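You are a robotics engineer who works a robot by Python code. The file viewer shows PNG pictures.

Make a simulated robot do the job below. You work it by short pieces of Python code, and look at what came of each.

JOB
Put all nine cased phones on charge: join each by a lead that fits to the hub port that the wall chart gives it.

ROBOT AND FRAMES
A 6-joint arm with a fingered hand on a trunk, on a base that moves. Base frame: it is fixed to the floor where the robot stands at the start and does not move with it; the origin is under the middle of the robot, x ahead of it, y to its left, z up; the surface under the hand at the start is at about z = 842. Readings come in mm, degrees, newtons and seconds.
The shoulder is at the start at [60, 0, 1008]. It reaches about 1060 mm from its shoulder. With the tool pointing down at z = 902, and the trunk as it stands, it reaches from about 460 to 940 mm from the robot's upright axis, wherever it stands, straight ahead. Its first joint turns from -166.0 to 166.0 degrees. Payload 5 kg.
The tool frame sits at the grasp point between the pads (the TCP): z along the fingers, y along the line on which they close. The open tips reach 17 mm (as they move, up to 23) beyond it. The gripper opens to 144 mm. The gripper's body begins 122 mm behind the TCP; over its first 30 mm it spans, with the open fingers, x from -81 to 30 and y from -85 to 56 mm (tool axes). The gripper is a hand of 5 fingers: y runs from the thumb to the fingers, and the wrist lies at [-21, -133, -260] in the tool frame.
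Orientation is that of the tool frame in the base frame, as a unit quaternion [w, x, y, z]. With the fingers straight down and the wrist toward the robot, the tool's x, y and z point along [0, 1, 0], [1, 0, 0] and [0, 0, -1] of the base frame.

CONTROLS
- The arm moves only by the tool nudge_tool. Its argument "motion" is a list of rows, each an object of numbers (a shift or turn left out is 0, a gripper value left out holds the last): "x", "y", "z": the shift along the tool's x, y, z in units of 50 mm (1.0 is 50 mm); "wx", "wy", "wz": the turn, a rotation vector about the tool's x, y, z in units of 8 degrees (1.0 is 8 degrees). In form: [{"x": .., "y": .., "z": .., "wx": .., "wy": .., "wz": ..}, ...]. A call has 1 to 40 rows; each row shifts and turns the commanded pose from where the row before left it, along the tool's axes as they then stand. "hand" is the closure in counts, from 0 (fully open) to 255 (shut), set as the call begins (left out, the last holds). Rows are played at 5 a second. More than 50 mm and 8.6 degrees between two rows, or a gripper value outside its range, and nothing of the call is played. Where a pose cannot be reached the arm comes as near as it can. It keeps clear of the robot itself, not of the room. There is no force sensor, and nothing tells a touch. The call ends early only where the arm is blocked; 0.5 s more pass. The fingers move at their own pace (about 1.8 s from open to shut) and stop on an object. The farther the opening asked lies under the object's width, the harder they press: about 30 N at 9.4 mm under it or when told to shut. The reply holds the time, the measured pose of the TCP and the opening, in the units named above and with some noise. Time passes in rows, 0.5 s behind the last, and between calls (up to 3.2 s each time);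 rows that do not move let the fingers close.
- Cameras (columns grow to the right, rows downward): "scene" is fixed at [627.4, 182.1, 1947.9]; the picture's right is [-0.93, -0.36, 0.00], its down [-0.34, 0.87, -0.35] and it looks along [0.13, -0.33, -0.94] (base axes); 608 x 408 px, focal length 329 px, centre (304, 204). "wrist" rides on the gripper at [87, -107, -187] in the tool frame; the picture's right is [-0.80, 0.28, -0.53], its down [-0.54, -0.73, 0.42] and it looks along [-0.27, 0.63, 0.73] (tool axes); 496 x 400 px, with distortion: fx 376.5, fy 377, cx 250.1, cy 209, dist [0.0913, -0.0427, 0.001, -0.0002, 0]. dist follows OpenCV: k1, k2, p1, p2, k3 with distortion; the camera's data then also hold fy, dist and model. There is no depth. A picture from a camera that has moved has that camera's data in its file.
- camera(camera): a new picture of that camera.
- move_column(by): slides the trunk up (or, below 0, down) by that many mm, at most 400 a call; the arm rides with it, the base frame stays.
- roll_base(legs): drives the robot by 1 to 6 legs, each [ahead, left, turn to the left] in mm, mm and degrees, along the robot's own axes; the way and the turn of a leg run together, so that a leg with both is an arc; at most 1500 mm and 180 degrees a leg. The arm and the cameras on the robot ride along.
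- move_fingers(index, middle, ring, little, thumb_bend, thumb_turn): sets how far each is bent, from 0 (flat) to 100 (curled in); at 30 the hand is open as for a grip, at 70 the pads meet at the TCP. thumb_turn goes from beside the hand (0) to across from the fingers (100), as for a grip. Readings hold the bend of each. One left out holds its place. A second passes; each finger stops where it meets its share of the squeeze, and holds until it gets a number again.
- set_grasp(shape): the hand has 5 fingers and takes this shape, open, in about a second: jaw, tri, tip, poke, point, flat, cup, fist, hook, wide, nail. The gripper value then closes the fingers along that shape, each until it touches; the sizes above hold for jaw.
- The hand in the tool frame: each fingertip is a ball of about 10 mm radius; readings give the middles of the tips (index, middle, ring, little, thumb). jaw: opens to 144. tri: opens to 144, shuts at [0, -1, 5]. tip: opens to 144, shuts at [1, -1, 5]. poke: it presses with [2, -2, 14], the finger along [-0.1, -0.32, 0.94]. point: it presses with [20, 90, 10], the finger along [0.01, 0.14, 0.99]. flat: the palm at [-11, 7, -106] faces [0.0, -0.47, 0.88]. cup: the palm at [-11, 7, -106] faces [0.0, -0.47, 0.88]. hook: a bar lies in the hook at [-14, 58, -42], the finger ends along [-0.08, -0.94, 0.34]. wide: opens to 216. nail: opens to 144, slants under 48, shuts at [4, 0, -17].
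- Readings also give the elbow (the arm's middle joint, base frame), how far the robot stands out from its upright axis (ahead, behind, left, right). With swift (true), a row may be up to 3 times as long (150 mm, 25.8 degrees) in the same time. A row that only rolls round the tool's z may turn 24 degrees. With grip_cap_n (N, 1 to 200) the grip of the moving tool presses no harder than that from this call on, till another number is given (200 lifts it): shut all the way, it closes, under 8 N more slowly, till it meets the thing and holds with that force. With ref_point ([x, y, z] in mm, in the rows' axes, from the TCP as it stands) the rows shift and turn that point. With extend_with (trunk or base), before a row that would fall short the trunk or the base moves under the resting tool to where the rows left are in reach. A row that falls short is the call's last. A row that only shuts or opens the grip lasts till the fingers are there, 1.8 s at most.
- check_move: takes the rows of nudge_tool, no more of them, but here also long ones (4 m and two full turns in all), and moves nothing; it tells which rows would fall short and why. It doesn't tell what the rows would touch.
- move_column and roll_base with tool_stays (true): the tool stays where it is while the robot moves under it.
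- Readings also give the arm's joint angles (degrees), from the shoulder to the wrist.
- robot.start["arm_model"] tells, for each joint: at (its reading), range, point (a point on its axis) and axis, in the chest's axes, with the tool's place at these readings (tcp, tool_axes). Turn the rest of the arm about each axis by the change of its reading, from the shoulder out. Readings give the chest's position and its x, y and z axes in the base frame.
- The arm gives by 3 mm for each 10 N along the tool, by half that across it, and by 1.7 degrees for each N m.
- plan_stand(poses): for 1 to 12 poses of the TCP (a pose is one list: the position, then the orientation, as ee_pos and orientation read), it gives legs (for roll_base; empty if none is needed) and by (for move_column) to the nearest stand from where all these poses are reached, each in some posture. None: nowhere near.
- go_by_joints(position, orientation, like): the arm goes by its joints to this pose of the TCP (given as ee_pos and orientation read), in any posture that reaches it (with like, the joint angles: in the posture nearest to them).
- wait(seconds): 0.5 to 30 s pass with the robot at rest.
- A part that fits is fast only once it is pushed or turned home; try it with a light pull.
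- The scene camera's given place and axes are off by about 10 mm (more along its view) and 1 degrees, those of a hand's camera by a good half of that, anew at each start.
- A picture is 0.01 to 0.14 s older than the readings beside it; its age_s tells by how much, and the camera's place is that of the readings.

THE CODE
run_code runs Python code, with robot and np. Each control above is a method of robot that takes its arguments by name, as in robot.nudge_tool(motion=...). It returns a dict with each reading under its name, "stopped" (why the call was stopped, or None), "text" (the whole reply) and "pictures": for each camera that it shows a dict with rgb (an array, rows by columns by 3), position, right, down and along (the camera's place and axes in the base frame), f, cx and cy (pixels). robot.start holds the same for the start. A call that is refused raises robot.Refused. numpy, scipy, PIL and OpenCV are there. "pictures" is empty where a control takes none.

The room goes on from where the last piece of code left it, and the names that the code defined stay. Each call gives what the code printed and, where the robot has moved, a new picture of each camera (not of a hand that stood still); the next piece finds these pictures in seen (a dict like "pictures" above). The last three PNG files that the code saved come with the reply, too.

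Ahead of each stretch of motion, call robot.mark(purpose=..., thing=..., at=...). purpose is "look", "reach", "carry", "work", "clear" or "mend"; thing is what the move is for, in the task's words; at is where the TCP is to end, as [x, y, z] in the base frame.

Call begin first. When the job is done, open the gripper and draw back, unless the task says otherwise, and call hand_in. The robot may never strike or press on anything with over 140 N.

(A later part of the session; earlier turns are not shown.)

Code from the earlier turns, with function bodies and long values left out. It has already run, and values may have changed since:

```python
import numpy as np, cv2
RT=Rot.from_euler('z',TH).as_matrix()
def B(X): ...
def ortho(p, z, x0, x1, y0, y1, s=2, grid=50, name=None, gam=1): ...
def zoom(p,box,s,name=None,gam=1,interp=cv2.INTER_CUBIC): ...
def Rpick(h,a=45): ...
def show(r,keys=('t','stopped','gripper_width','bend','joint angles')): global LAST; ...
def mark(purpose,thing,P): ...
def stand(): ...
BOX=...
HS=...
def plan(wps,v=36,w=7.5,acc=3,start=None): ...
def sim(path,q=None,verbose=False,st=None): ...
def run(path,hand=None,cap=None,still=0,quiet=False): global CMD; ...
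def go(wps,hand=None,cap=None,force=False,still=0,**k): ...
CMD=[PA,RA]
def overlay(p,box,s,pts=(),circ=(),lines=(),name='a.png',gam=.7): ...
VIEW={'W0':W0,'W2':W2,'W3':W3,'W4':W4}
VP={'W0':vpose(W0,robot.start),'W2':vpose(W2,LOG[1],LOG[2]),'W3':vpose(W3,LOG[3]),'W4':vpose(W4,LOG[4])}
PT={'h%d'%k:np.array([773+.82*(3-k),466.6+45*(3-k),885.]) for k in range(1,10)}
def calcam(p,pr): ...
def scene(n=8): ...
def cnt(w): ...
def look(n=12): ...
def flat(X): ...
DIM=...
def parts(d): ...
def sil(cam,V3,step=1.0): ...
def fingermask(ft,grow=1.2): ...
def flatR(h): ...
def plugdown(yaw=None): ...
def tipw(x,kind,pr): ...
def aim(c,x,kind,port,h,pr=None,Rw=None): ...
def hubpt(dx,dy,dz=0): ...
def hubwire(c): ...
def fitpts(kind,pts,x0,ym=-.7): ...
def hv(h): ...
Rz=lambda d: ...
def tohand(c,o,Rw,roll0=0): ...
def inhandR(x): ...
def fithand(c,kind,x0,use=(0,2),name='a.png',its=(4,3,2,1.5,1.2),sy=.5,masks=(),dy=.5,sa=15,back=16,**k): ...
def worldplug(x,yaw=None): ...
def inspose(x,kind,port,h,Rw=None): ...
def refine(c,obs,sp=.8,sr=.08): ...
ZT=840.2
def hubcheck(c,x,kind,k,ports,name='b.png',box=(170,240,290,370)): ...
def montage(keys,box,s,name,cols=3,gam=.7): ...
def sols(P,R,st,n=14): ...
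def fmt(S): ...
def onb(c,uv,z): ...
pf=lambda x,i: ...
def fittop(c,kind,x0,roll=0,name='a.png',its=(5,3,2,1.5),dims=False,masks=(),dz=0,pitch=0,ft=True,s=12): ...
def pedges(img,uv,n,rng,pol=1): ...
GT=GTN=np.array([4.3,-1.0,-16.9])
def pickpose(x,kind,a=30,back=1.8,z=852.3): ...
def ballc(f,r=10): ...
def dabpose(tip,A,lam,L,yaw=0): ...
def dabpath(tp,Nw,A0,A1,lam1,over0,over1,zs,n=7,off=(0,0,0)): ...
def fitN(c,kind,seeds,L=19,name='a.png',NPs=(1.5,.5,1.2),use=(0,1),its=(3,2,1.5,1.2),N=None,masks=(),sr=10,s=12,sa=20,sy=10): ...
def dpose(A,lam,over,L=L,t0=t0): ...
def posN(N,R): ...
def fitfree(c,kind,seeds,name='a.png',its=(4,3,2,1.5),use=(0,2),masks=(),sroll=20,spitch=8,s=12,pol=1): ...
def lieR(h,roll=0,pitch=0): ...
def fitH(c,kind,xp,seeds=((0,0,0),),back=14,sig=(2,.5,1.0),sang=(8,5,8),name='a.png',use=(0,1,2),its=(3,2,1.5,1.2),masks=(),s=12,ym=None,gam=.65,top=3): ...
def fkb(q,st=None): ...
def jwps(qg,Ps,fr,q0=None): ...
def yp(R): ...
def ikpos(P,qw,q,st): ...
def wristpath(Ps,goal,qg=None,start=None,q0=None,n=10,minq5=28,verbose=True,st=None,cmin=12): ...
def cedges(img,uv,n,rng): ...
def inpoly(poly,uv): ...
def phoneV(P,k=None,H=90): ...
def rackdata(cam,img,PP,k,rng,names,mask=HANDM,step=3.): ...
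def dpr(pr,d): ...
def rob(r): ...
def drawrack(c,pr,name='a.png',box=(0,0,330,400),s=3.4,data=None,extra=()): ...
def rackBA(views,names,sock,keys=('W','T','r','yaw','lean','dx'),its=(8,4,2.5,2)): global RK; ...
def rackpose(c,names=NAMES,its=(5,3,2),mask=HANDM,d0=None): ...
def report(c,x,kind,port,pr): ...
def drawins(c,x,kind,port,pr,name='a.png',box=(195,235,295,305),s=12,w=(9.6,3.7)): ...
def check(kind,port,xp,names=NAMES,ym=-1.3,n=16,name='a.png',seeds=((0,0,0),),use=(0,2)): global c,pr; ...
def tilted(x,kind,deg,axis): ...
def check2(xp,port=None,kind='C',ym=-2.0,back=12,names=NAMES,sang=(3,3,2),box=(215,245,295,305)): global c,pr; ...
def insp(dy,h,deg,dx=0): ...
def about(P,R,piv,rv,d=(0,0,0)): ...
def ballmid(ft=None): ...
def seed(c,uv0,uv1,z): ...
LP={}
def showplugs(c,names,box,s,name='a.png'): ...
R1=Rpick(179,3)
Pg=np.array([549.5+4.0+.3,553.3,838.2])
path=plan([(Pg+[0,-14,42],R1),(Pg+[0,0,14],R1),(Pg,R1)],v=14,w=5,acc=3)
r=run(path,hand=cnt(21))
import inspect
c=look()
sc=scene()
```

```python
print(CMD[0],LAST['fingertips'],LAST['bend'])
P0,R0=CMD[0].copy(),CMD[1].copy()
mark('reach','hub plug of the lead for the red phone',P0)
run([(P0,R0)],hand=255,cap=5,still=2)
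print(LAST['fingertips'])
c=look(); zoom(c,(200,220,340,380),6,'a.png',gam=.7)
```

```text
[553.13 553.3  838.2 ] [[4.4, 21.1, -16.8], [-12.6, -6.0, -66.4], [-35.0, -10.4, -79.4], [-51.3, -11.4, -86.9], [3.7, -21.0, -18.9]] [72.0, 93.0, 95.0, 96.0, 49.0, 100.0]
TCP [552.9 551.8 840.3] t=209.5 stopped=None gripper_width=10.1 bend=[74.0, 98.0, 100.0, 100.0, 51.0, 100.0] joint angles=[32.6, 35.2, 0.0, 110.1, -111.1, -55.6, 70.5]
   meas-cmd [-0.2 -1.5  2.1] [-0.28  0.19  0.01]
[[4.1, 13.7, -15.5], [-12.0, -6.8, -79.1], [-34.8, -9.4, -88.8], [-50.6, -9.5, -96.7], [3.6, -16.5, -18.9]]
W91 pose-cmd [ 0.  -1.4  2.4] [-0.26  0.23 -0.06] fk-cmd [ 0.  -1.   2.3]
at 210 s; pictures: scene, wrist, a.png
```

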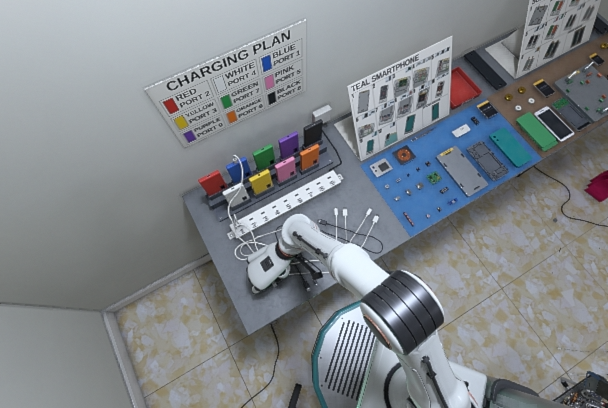

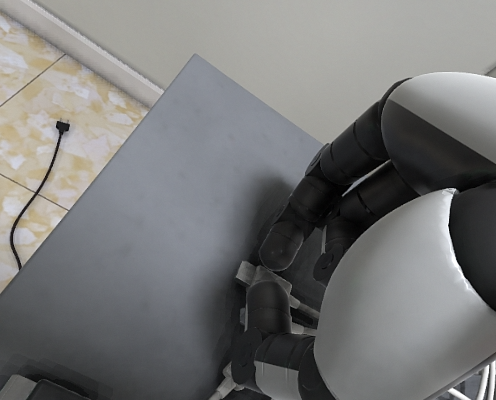

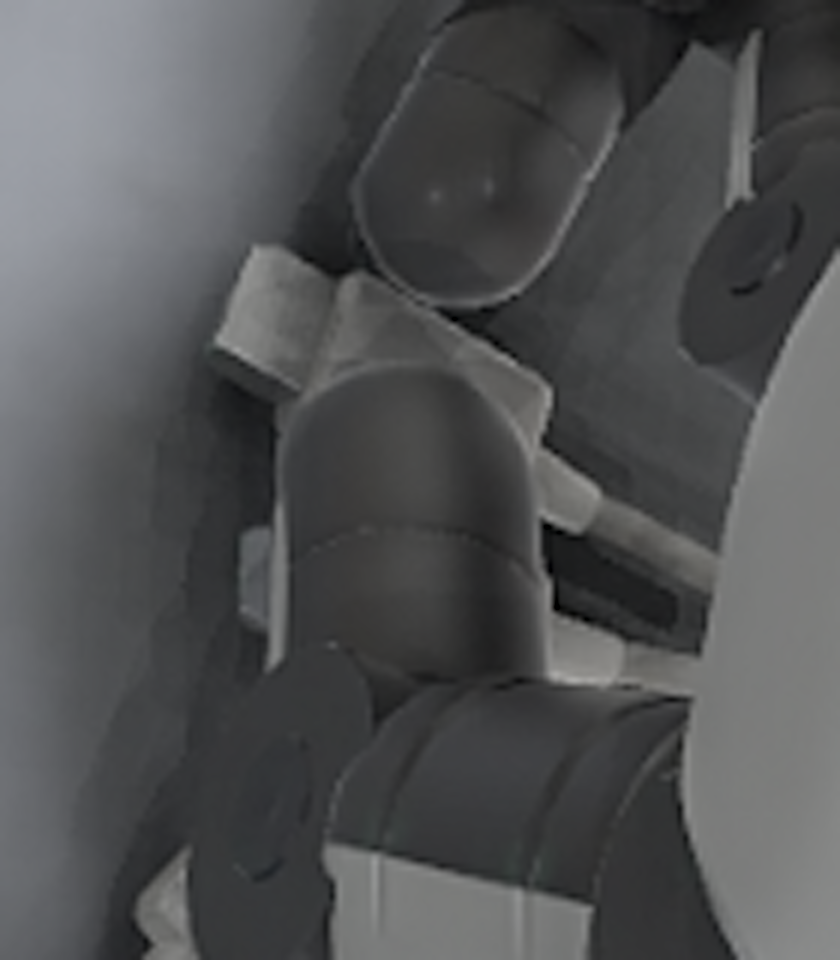

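```python
P1=P0+[0,0,7]; P2=P0+[0,66,6]
mark('carry','hub plug of the lead for the red phone',P2)
go([(P0+[0,-1,5],R0),(P0+[0,8,9],R0),(P0+[0,40,9],R0),(P2,R0)],v=14,acc=2)
print(LAST['fingertips'])
c=look(); zoom(c,(200,220,340,380),6,'a.png',gam=.7)
```

```text
sim: rows 7 err 0.0 jump 1 margin 37 q5 52..56 clear 33 ('knuckle', 'table') q [  25.   36.    0.  108. -109.  -52.   74.]
TCP [553.4 619.4 842.6] t=211.9 stopped=None gripper_width=7.8 bend=[74.0, 100.0, 100.0, 100.0, 52.0, 100.0] joint angles=[25.4, 35.9, 0.0, 108.0, -108.9, -52.5, 74.0]
   meas-cmd [ 0.3  0.1 -1.6] [ 0.12  0.08 -0.  ]
[[4.1, 13.7, -15.5], [-12.2, -3.7, -81.1], [-35.4, -6.6, -91.1], [-51.9, -9.4, -98.1], [2.3, -16.4, -17.8]]
W92 pose-cmd [ 0.7 -0.5 -1.1] [ 0.07  0.16 -0.04] fk-cmd [ 1.1 -0.6  0.7]
at 212 s; pictures: scene, wrist, a.png
```

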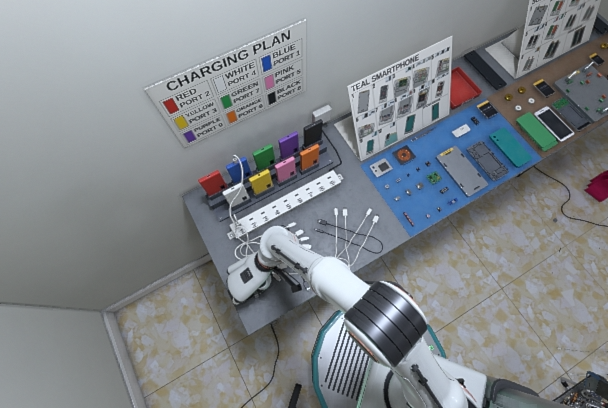

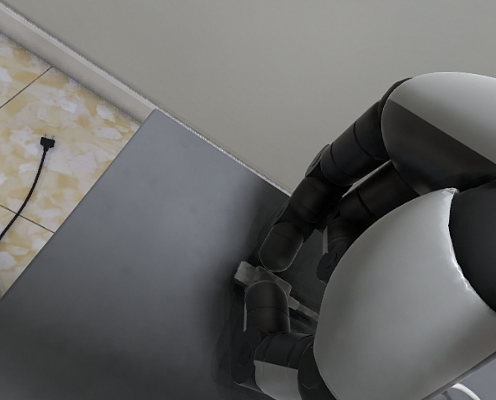

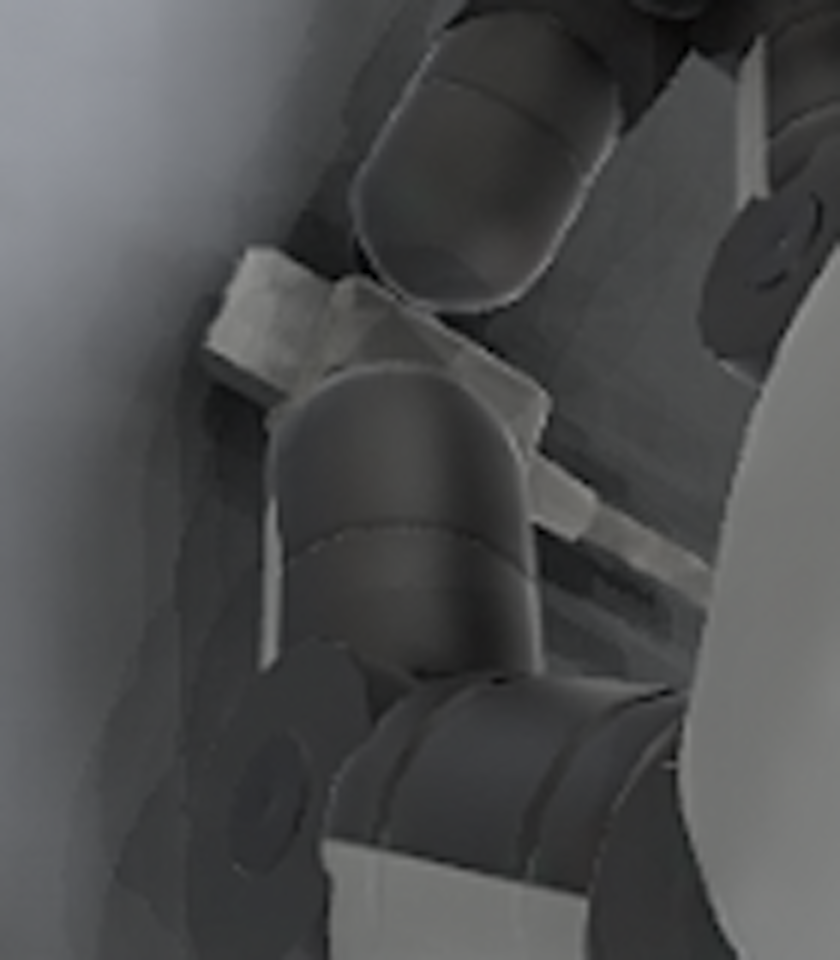

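```python
cW91=calcam(VIEW['W91'],VP['W91']); cW91['pr']=VP['W91']
o=np.r_[LP['L2A'][:2],ZT+DIM['A']['Tb']/2]
xp=tohand(cW91,o,lieR(LP['L2A'][2])); print(xp)
x=fitH(c,'A',xp,back=8,sig=(2,1,1.0),sang=(6,5,8))
P_,R_=c['pr']; print(P_+R_@x[:3],(R_@inhandR(x)).round(2))
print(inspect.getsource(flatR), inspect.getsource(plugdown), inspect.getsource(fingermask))
```

```text
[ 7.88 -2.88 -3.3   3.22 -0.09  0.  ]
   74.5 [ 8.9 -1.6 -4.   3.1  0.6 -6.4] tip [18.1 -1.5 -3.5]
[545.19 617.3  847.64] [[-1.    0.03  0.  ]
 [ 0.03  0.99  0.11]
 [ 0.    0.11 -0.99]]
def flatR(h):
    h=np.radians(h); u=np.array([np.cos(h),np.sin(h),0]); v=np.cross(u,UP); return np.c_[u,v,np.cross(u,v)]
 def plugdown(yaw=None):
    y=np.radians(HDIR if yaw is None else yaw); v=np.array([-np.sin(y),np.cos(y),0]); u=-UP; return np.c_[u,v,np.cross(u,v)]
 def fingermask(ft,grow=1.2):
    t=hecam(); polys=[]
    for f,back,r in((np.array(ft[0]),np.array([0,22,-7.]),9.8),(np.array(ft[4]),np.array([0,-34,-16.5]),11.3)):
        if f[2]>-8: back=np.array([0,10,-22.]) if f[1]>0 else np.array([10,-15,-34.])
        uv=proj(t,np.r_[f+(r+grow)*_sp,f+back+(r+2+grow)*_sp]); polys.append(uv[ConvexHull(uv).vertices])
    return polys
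at 212 s; pictures: a.png
```

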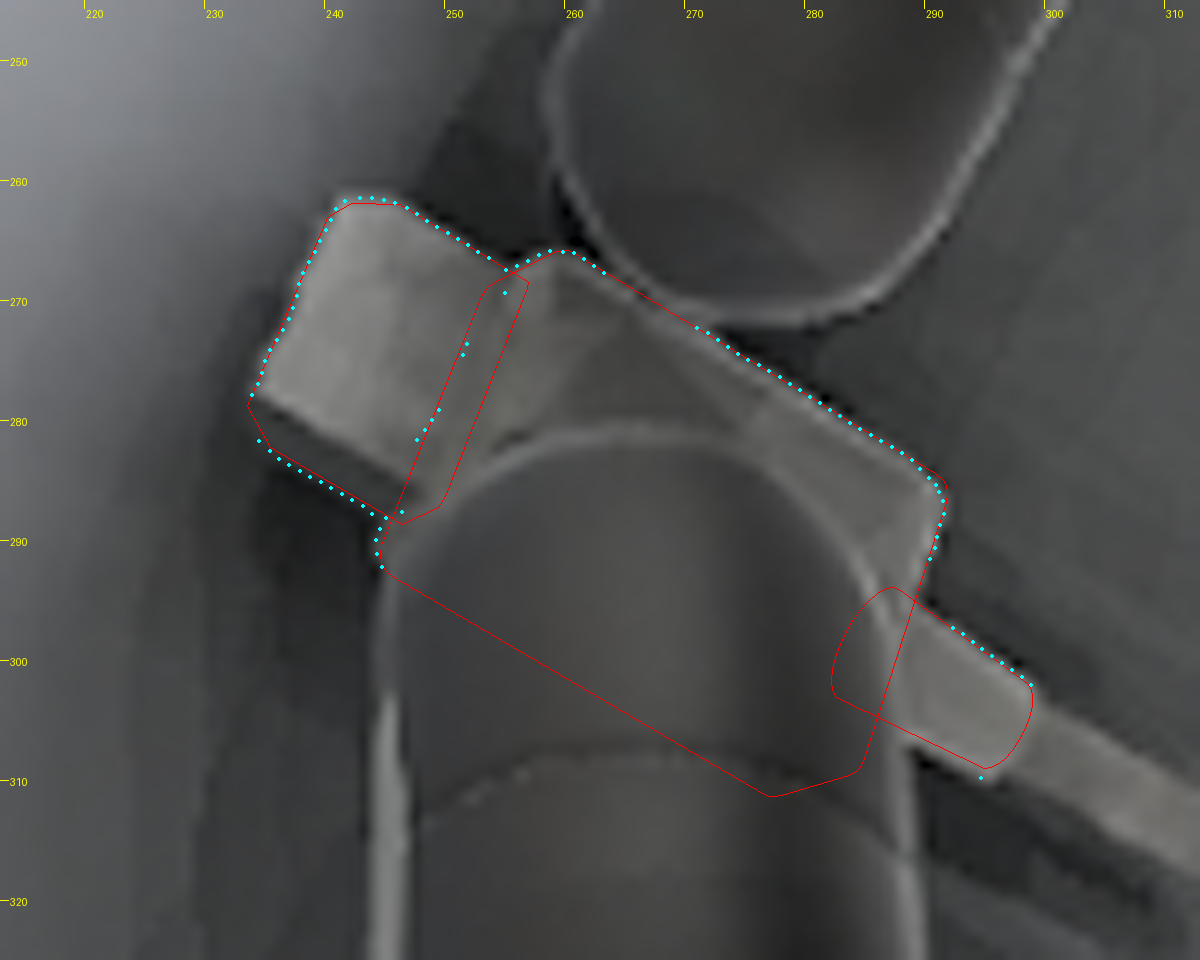

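```python
Pd=CMD[0]+[0,0,-4]
mark('carry','hub plug of the lead for the red phone',Pd)
run([(CMD[0]+[0,0,-2.5],R0),(Pd,R0)])
LP['L2A']=np.array([545.2,617.3,178.3])
Pg,Rg=pickpose(LP['L2A'],'A',a=25,back=17-23.3,z=853.5)
Pg=Pg-Rg[:,1]*0.5
mark('reach','hub plug of the lead for the red phone',Pg)
run([(Pd,R0)],hand=cnt(25))
go([(Pg,Rg)],acc=2)
c=look(); print(LAST['fingertips'])
xx=fittop(c,'A',LP['L2A'])
print(xx)
```

```text
TCP [553.1 619.5 840. ] t=212.6 stopped=None gripper_width=8.1 bend=[74.0, 100.0, 100.0, 100.0, 52.0, 100.0] joint angles=[25.4, 36.3, 0.0, 108.0, -108.7, -52.3, 73.5]
   meas-cmd [-0.1  0.2 -0.2] [ 0.12  0.08 -0.  ]
TCP [553.1 620.3 840.2] t=214.1 stopped=None gripper_width=25.2 bend=[72.0, 93.0, 96.0, 97.0, 48.0, 100.0] joint angles=[25.4, 36.3, 0.0, 108.0, -108.7, -52.2, 73.5]
   meas-cmd [-0.  1.  0.] [-0.03  0.15 -0.11]
  sim: rows 4 err 0.0 jump 11 margin 42 q5 56..79 clear 12 ('curl2', 'table') q [  28.   51.    0.   86. -112.  -79.  105.]
TCP [559.7 617.5 835.5] t=215.3 stopped=None gripper_width=25.3 bend=[72.0, 93.0, 95.0, 96.0, 49.0, 100.0] joint angles=[28.0, 51.3, 0.0, 86.0, -111.7, -79.1, 105.1]
   meas-cmd [ 0.7  0.1 -0.9] [-0.01  0.17  0.24]
W93 pose-cmd [ 0.8 -0.4 -0.3] [0.01 0.15 0.28] fk-cmd [ 0.1 -1.4  1.1]
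[[3.3, 22.5, -15.9], [-11.6, -4.2, -67.5], [-35.2, -10.0, -78.6], [-52.3, -12.6, -88.7], [3.0, -23.1, -18.4]]
top fit [541.62 620.2  165.03  23.3   15.63] n 26 res 0.31
[541.62 620.2  165.03]
at 215 s; pictures: scene, wrist, a.png
```

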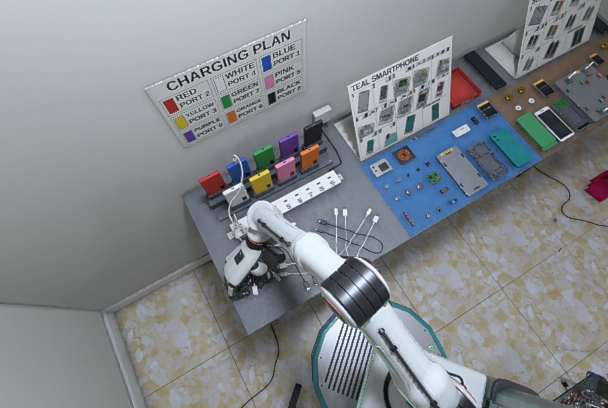

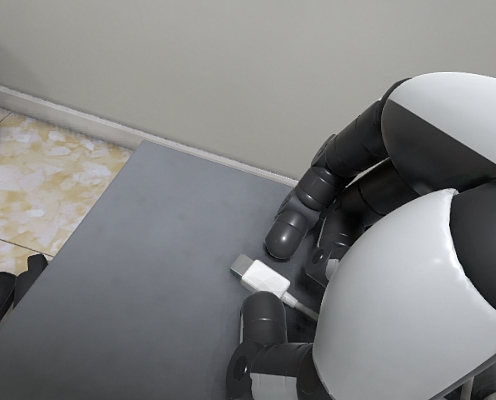

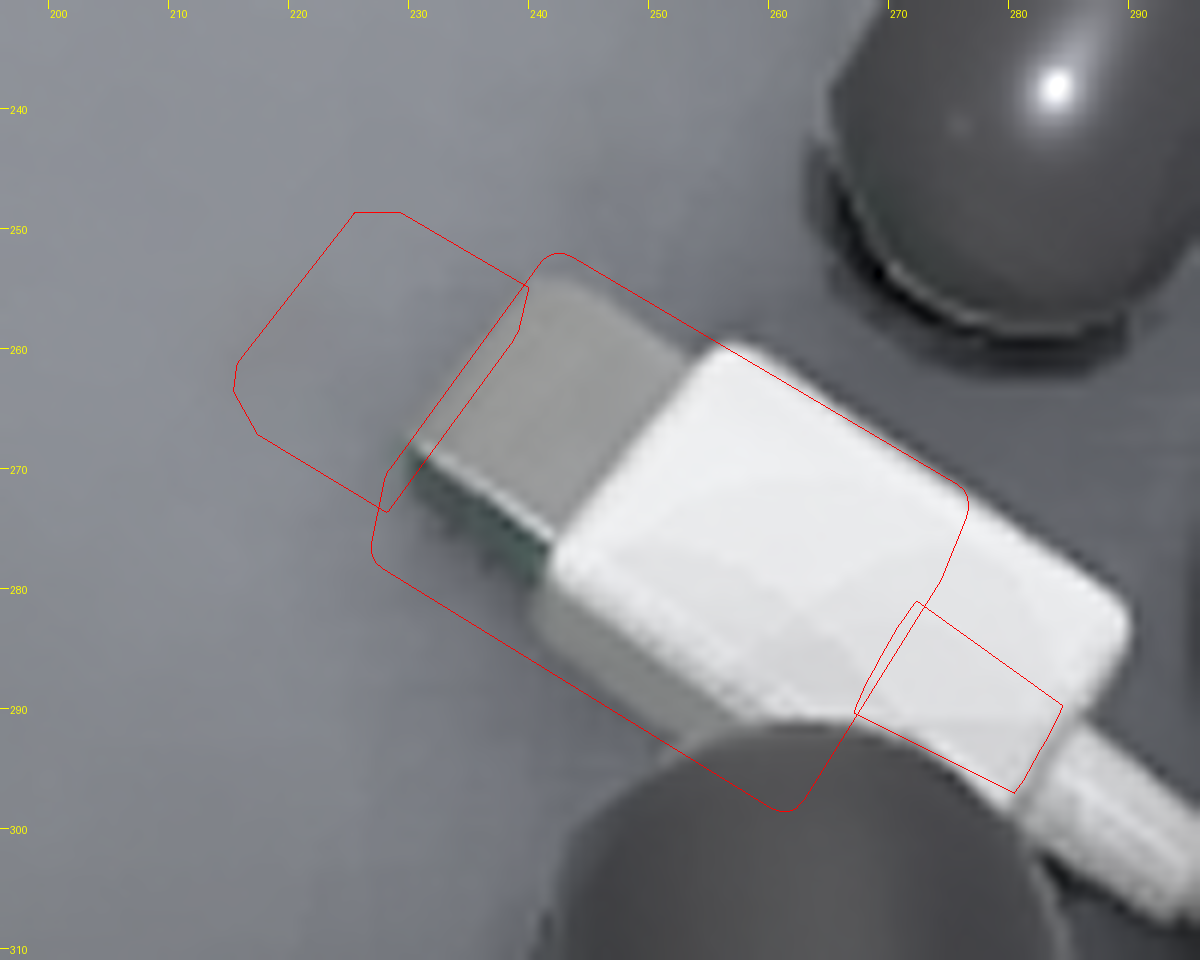

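```python
xx=fittop(c,'A',seed(c,(248,269),(283,289),8.3)); print(xx)
LP['L2A']=np.array(xx[:3])
def ballmid(c):
    ft=np.array(c['ft']); P_,R_=c['pr']; return P_+R_@ft[0],P_+R_@ft[4]
print(ballmid(c))
```

```text
top fit [550.07 618.49 161.35  23.32  15.68] n 27 res 0.05
[550.07 618.49 161.35]
(array([564.12, 639.36, 851.86]), array([564.33, 593.74, 853.99]))
at 215 s; pictures: a.png
```

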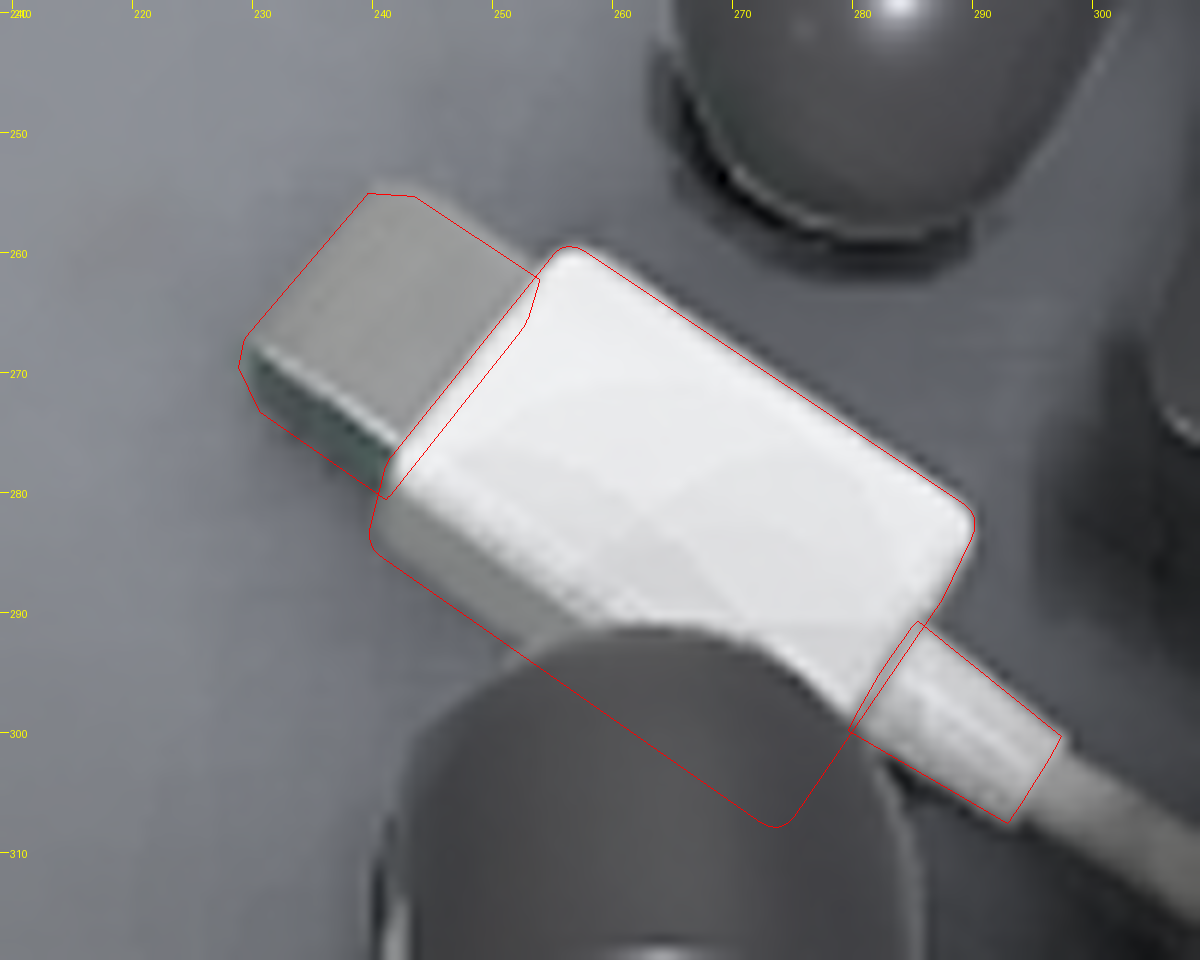

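```python
Pg,Rg=pickpose(LP['L2A']+[0,0,1.5],'A',a=25,back=16.5-23.3,z=850.3)
Pg=Pg-Rg[:,1]*0.8+[-.7,0,0]
mark('reach','hub plug of the lead for the red phone',Pg)
go([(Pg+[0,0,2],Rg),(Pg,Rg)],acc=2)
run([(Pg,Rg)],hand=255,cap=13,still=1)
c=look(); print(LAST['fingertips'],ballmid(c))
o=np.r_[LP['L2A'][:2],ZT+DIM['A']['Tb']/2]
xp=tohand(c,o,lieR(LP['L2A'][2])); print(xp)
x=fitH(c,'A',xp,back=14,sig=(2,2,1.0),sang=(6,5,8))
P_,R_=c['pr']; print(P_+R_@x[:3],(R_@inhandR(x)).round(2))
```

```text
sim: rows 4 err 0.0 jump 4 margin 51 q5 67..77 clear 9 ('curl2', 'table') q [  30.   47.    0.   96. -106.  -67.  102.]
TCP [562.8 614.7 833.8] t=216.5 stopped=None gripper_width=25.6 bend=[72.0, 93.0, 95.0, 96.0, 49.0, 100.0] joint angles=[30.3, 46.6, 0.0, 95.6, -106.7, -67.2, 103.3]
   meas-cmd [ 0.7 -0.   0.6] [-0.06  0.52 -0.  ]
TCP [563.1 614.3 834.1] t=217.4 stopped=None gripper_width=12.4 bend=[73.0, 93.0, 95.0, 96.0, 52.0, 100.0] joint angles=[30.3, 46.5, 0.0, 95.7, -106.9, -67.1, 103.3]
   meas-cmd [ 1.1 -0.4  0.9] [-0.15  0.39  0.01]
W94 pose-cmd [ 1.3 -1.5  1.4] [-0.23  0.38 -0.01] fk-cmd [ 0.3 -1.2  3. ]
[[4.2, 16.6, -15.1], [-11.6, -4.2, -67.5], [-35.2, -10.0, -78.6], [-52.3, -12.6, -88.7], [3.0, -18.4, -18.2]] (array([570.89, 628.44, 849.96]), array([562.87, 594.3 , 852.45]))
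[17.1   0.99 -2.7  25.29  1.49  0.  ]
   91.5 [16.9  0.2 -3.6 22.2  2.2 20. ] tip [25.4  0.5 -0.1]
[550.35 617.53 845.09] [[-0.94  0.29 -0.16]
 [ 0.33  0.89 -0.31]
 [ 0.05 -0.35 -0.94]]
at 217 s; pictures: scene, wrist, a.png
```

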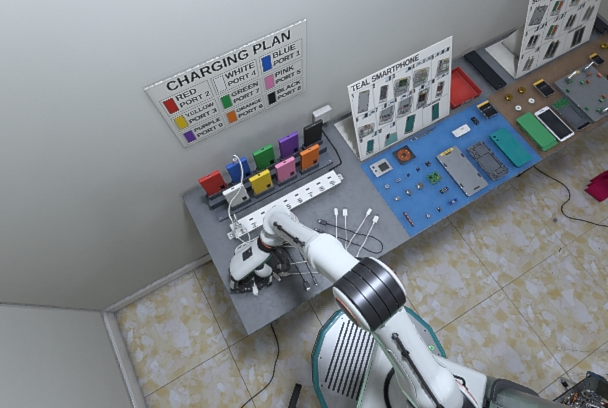

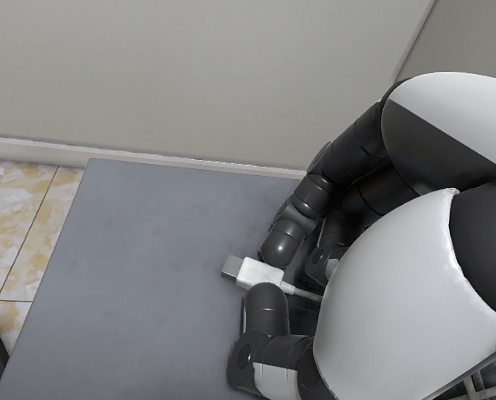

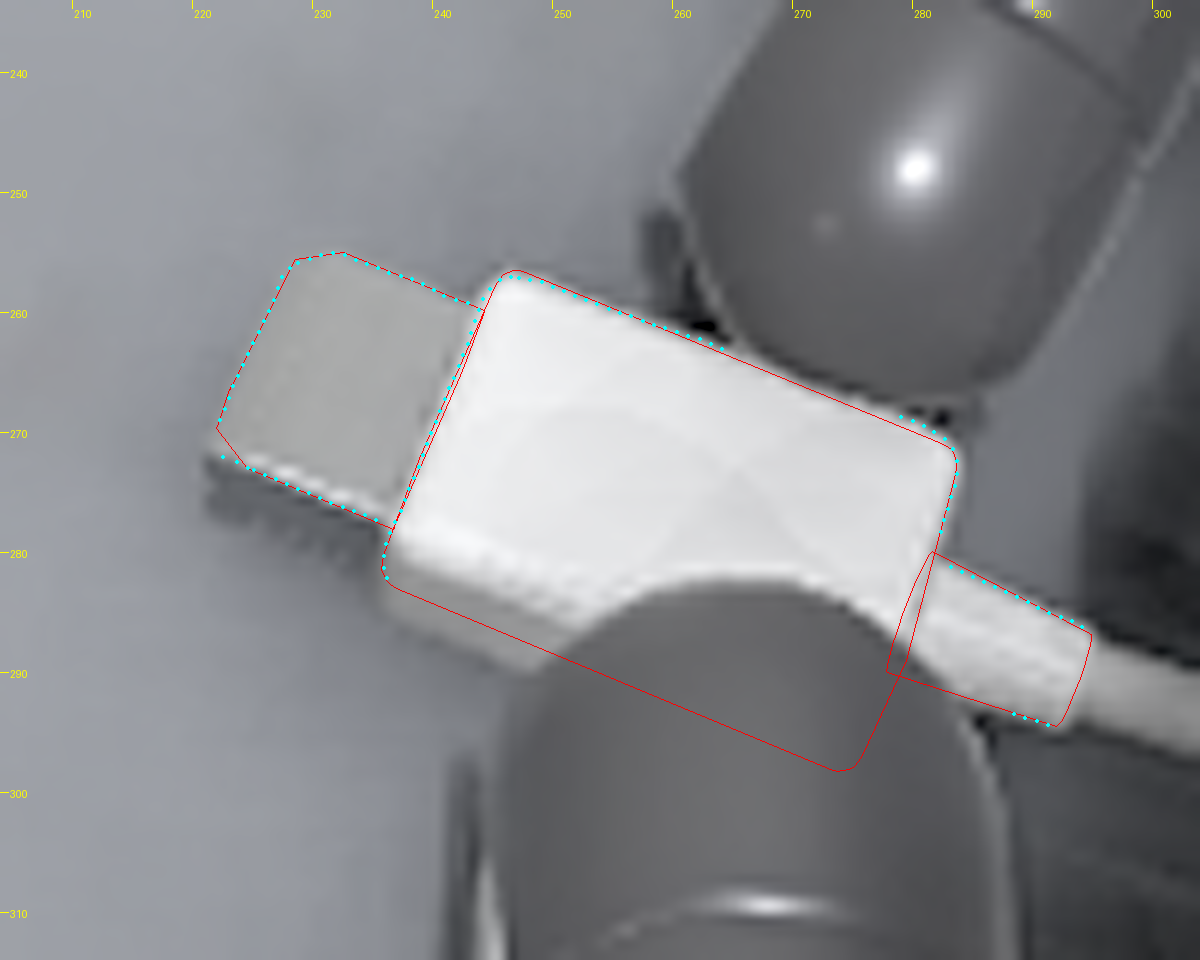

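```python
xx=fittop(c,'A',LP['L2A']); o=np.r_[xx[:2],ZT+DIM['A']['Tb']/2]
xh=tohand(c,o,lieR(xx[2])); print(xh)
st=stand()
Pi,Ri=inspose(xh,'A',PT['h2'],12)
print(Pi,yp(Ri),fmt(sols(Pi,Ri,st)))
print(LAST['joint angles'])
```

```text
top fit [549.94 616.71 161.44  23.32  15.66] n 18 res 0.11
[16.73 -0.75 -2.87 25.29  1.4   0.  ]
[783.36 514.43 905.64] [-1. 25. -1.] [36, 40, 115, -30, -58, -41] m32 c33knuc | [36, 40, 115, 119, 58, 108] m32 c33knuc
[30.3, 46.5, 0.0, 95.7, -106.9, -67.1, 103.3]
at 217 s; pictures: a.png
```

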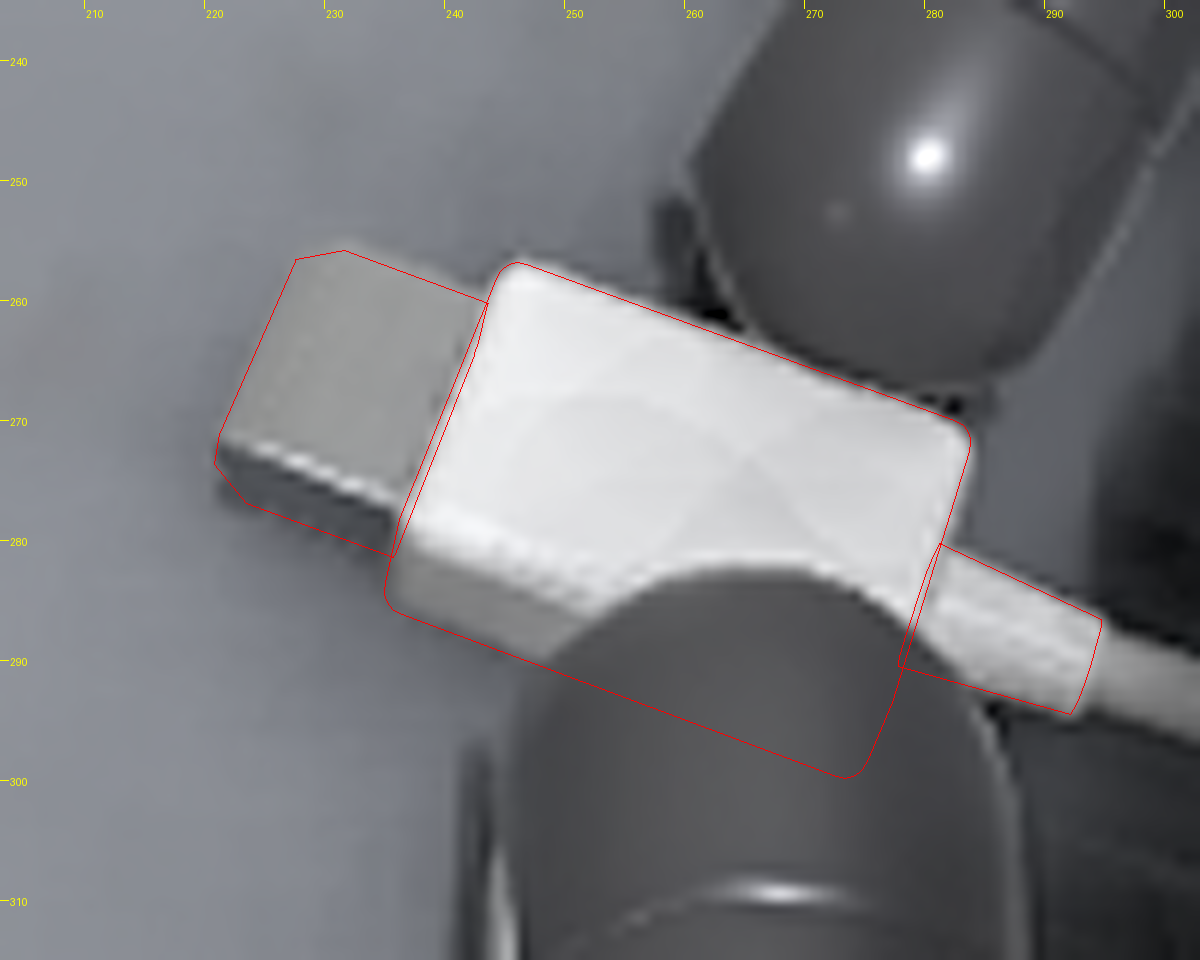

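```python
Pi,Ri=inspose(xh,'A',PT['h2'],22)
mark('carry','hub plug of the lead for the red phone',Pi)
Pc,Rc=CMD[0].copy(),CMD[1].copy()
run([(Pc+[0,0,z],Rc) for z in (3,9,17,25)])
c=look(); print(LAST['fingertips'])
x=fitH(c,'A',xh,back=14,sig=(2,.5,1.0),sang=(6,5,4))
```

```text
TCP [562.6 613.9 859.6] t=218.8 stopped=None gripper_width=11.0 bend=[74.0, 100.0, 100.0, 100.0, 51.0, 100.0] joint angles=[30.3, 43.6, 0.0, 96.5, -107.5, -68.6, 105.7]
   meas-cmd [ 0.5 -0.9  1.4] [-0.12  0.37  0.16]
W95 pose-cmd [-0.1 -1.   1.3] [-0.17  0.41  0.12] fk-cmd [-0.1 -1.4  2.5]
[[5.2, 14.9, -16.3], [-12.1, -3.0, -82.8], [-35.0, -8.2, -91.9], [-51.9, -7.2, -100.1], [3.1, -17.0, -17.3]]
   92.9 [16.6 -1.6 -3.2 23.6 -2.4 -1.2] tip [25.  -2.   0.5]
at 219 s; pictures: scene, wrist, a.png
```

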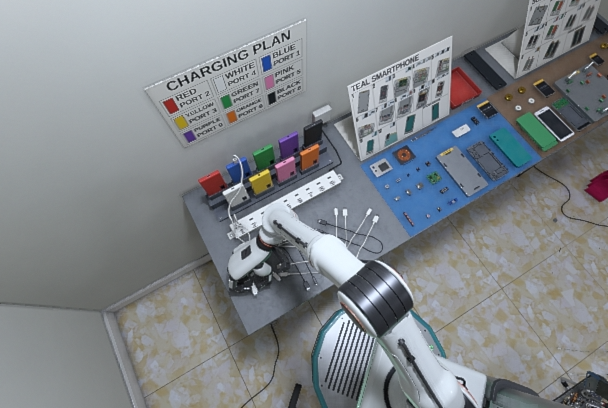

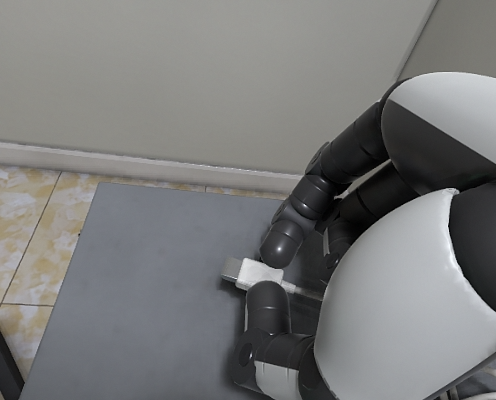

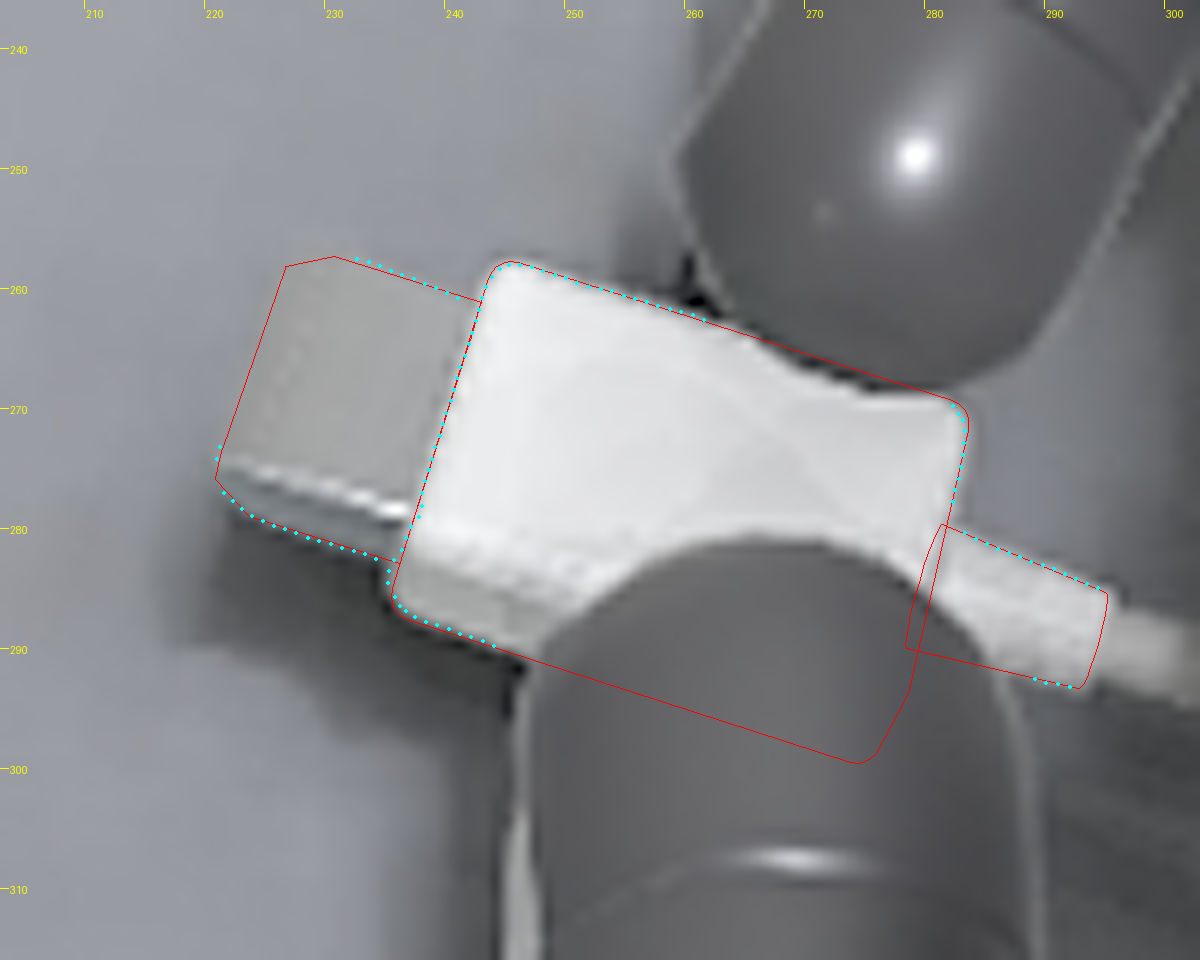

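```python
xh=x.copy()
Pi,Ri=inspose(xh,'A',PT['h2'],20)
W=wristpath([[590,595,915],[680,540,950],[760,515,940]],(Pi,Ri))
path=plan(W); ok,q=sim(path)
print([ (tipw(xh,'A',p)).round(0).tolist() for p in path[::3]])
```

```text
wristpath turn 99 (direct 92) clear 64 (15, 0) [[-20, 108, 7], [-21, 90, 16], [-18, 68, 19], [-11, 48, 16], [-4, 32, 8]]
  sim: rows 16 err 0.0 jump 11 margin 27 q5 51..67 clear 34 ('cam', 'table') q [ 37.  40.   0. 116. -26. -64. -39.]
[[540.0, 619.0, 874.0], [559.0, 606.0, 910.0], [622.0, 567.0, 937.0], [711.0, 529.0, 932.0], [761.0, 517.0, 910.0], [774.0, 514.0, 891.0]]
at 219 s; pictures: none, as the robot has not moved
```

```python
run(path)
c=look(16); print(LAST['fingertips'])
x=fitH(c,'A',xh,back=14,sig=(2,.5,1.0),sang=(6,5,4),name=None)
pr=hubcheck(c,x,'A',2,[2,3])
zoom(c,(0,0,496,400),2,'a.png',gam=.7)
```

```text
TCP [783.8 514.7 913.1] t=222.4 stopped=None gripper_width=8.8 bend=[74.0, 100.0, 100.0, 100.0, 52.0, 100.0] joint angles=[36.6, 40.3, 0.0, 115.6, -26.9, -63.3, -39.0]
   meas-cmd [ 0.6  0.6 -0.7] [-0.29  0.22  0.33]
W96 pose-cmd [ 0.8  0.3 -0.5] [-0.27  0.25  0.3 ] fk-cmd [ 0.3 -0.4  1.5]
[[5.5, 13.8, -15.0], [-11.4, -2.3, -83.9], [-36.2, -5.6, -94.0], [-51.9, -7.2, -100.1], [4.2, -17.3, -17.4]]
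   71.2 [17.1 -2.1 -2.8 21.6 -1.3 -4.7] tip [25.7 -2.3  0.6]
  port 2 rejected [ 9.7  15.92]
  port 3 rejected [10.88 17.53]
tip-port [ 0.54 -0.15 18.96] axis [-2.2  0.9] twist 3.8 pose-cmd [ 0.8  0.3 -0.5]
at 222 s; pictures: scene, wrist, b.png, a.png
```

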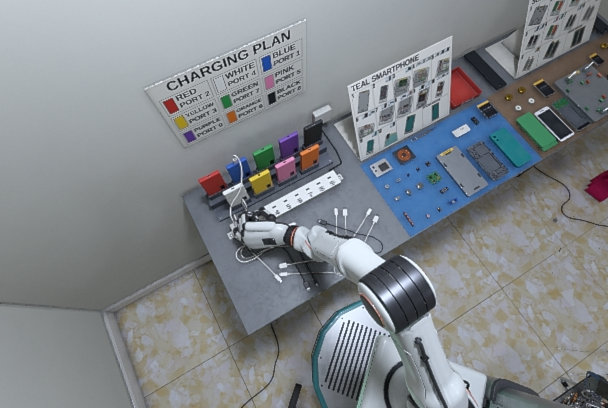

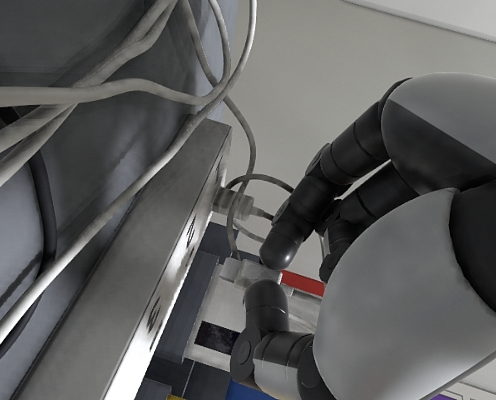

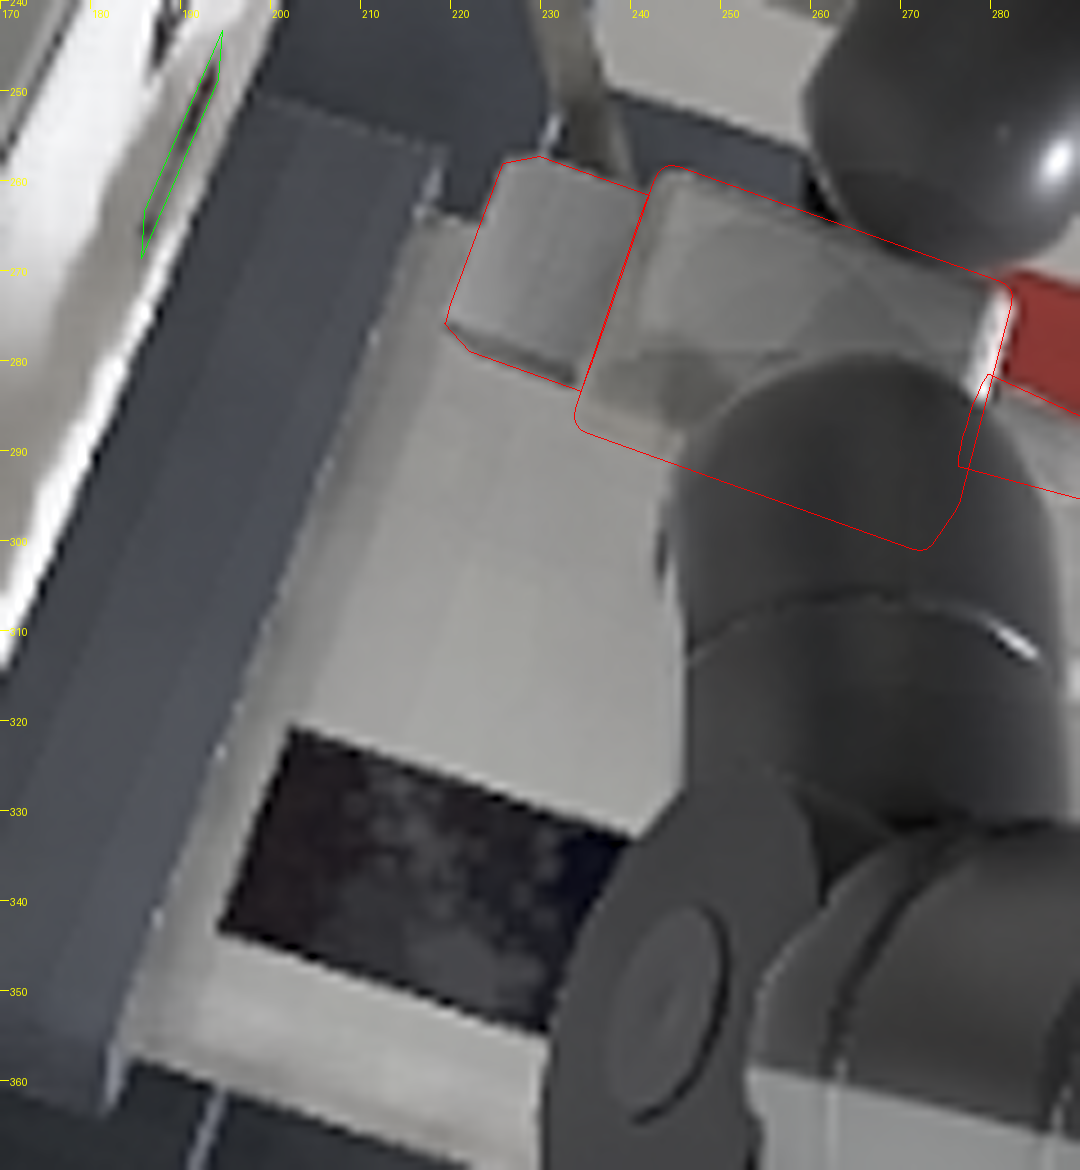

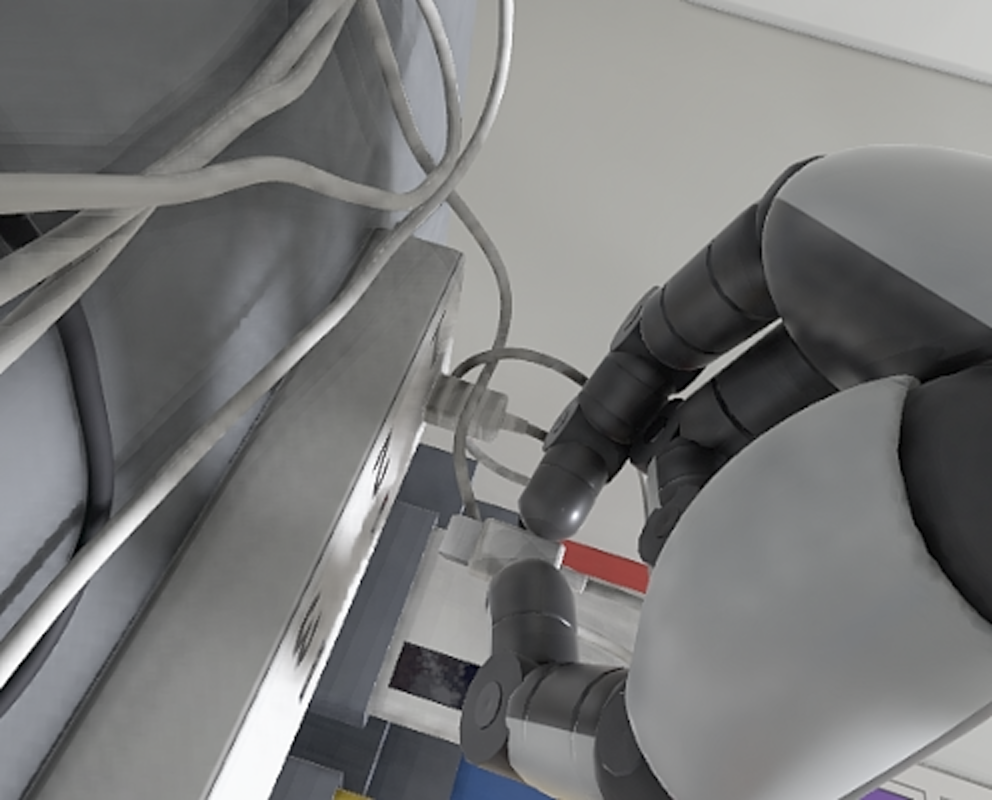

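```python
def recam(k,ft):
    cc=calcam(VIEW[k],VP[k]); cc['pr']=VP[k]; cc['ft']=ft; return cc
c94=recam('W94',[[4.2, 16.6, -15.1],0,0,0,[3.0, -18.4, -18.2]][:1]*4+[[3.0, -18.4, -18.2]])
c95=recam('W95',[[5.2, 14.9, -16.3]]*4+[[3.1, -17.0, -17.3]])
for cc,xp in((c94,[16.73,-0.75,-2.87,25.29,1.4,0]),(c95,xh),(c,x)):
    for use in((0,),(0,2),(0,1,2)):
        fitH(cc,'A',xp,back=14,sig=(10,10,10),sang=(6,5,2),name=None,use=use,its=(1.5,1.2,1.2))
```

```text
   62.2 [16.   0.5 -1.5 25.   2.1  0.3] tip [24.3  0.8  2.4]
   78.6 [15.9  0.5 -1.5 25.3  2.1  0.4] tip [24.3  0.8  2.4]
   90.5 [16.4 -0.  -2.3 24.2  1.6  0.5] tip [24.8  0.2  1.4]
   61.9 [16.3 -1.  -2.4 23.2 -2.  -1. ] tip [24.7 -1.3  1.3]
   78.1 [16.2 -1.  -2.3 23.8 -2.1 -1. ] tip [24.6 -1.3  1.5]
   92.6 [16.5 -1.5 -2.9 23.6 -2.4 -1.6] tip [24.9 -1.9  0.8]
   31.5 [17.3 -2.4 -3.3 20.9  0.3 -4.8] tip [25.9 -2.4 -0. ]
   39.0 [16.8 -2.3 -2.9 19.6 -2.9 -4.7] tip [25.5 -2.7  0.2]
   76.7 [17.5 -2.8 -3.8 21.9 -1.1 -4.9] tip [26.  -2.9 -0.4]
at 222 s; pictures: none, as the robot has not moved
```

```python
xh=x.copy()
Rw=tilted(xh,'A',12,[0,1,0]); print(Rw[:,0].round(2))
Pa,Ra=aim(c,xh,'A',PT['h2']+[-.3,0,0],2.0,Rw=Rw); print(yp(Ra))
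go([(Pa+[0,0,5],Ra),(Pa,Ra)],v=12,w=5,acc=2)
c=look(20); print(LAST['fingertips'])
x=fitH(c,'A',xh,back=14,sig=(2,.3,1.0),sang=(6,5,3),name=None)
pr=hubcheck(c,x,'A',2,[3,4],box=(170,230,290,400))
```

```text
[-0.21  0.   -0.98]
[-6. 33.  0.]
  sim: rows 4 err 0.0 jump 6 margin 32 q5 48..60 clear 30 ('knuckle', 'hub') q [ 35.  39.   0. 113. -33. -49. -33.]
TCP [784.6 514.9 895.4] t=223.7 stopped=None gripper_width=8.0 bend=[74.0, 100.0, 100.0, 100.0, 52.0, 100.0] joint angles=[34.6, 38.7, 0.0, 112.9, -33.6, -48.6, -32.8]
   meas-cmd [-1.8  0.8  0.7] [-0.03  0.21  0.29]
W97 pose-cmd [-1.7  0.   0.1] [-0.01  0.25  0.32] fk-cmd [-0.6 -0.5  2.3]
[[3.8, 13.4, -14.8], [-11.4, -2.3, -83.9], [-36.2, -5.6, -94.0], [-51.9, -7.2, -100.1], [4.0, -16.5, -16.8]]
   62.5 [16.4 -2.1 -1.2 23.4  0.2 -6.4] tip [24.8 -2.   2.4]
  port 3 rejected [ 8.98 17.97]
  port 4 rejected [10.98  6.33]
tip-port [-0.87 -0.09  2.33] axis [-10.1   1.6] twist 1.5 pose-cmd [-1.7  0.   0.1]
at 224 s; pictures: scene, wrist, b.png
```

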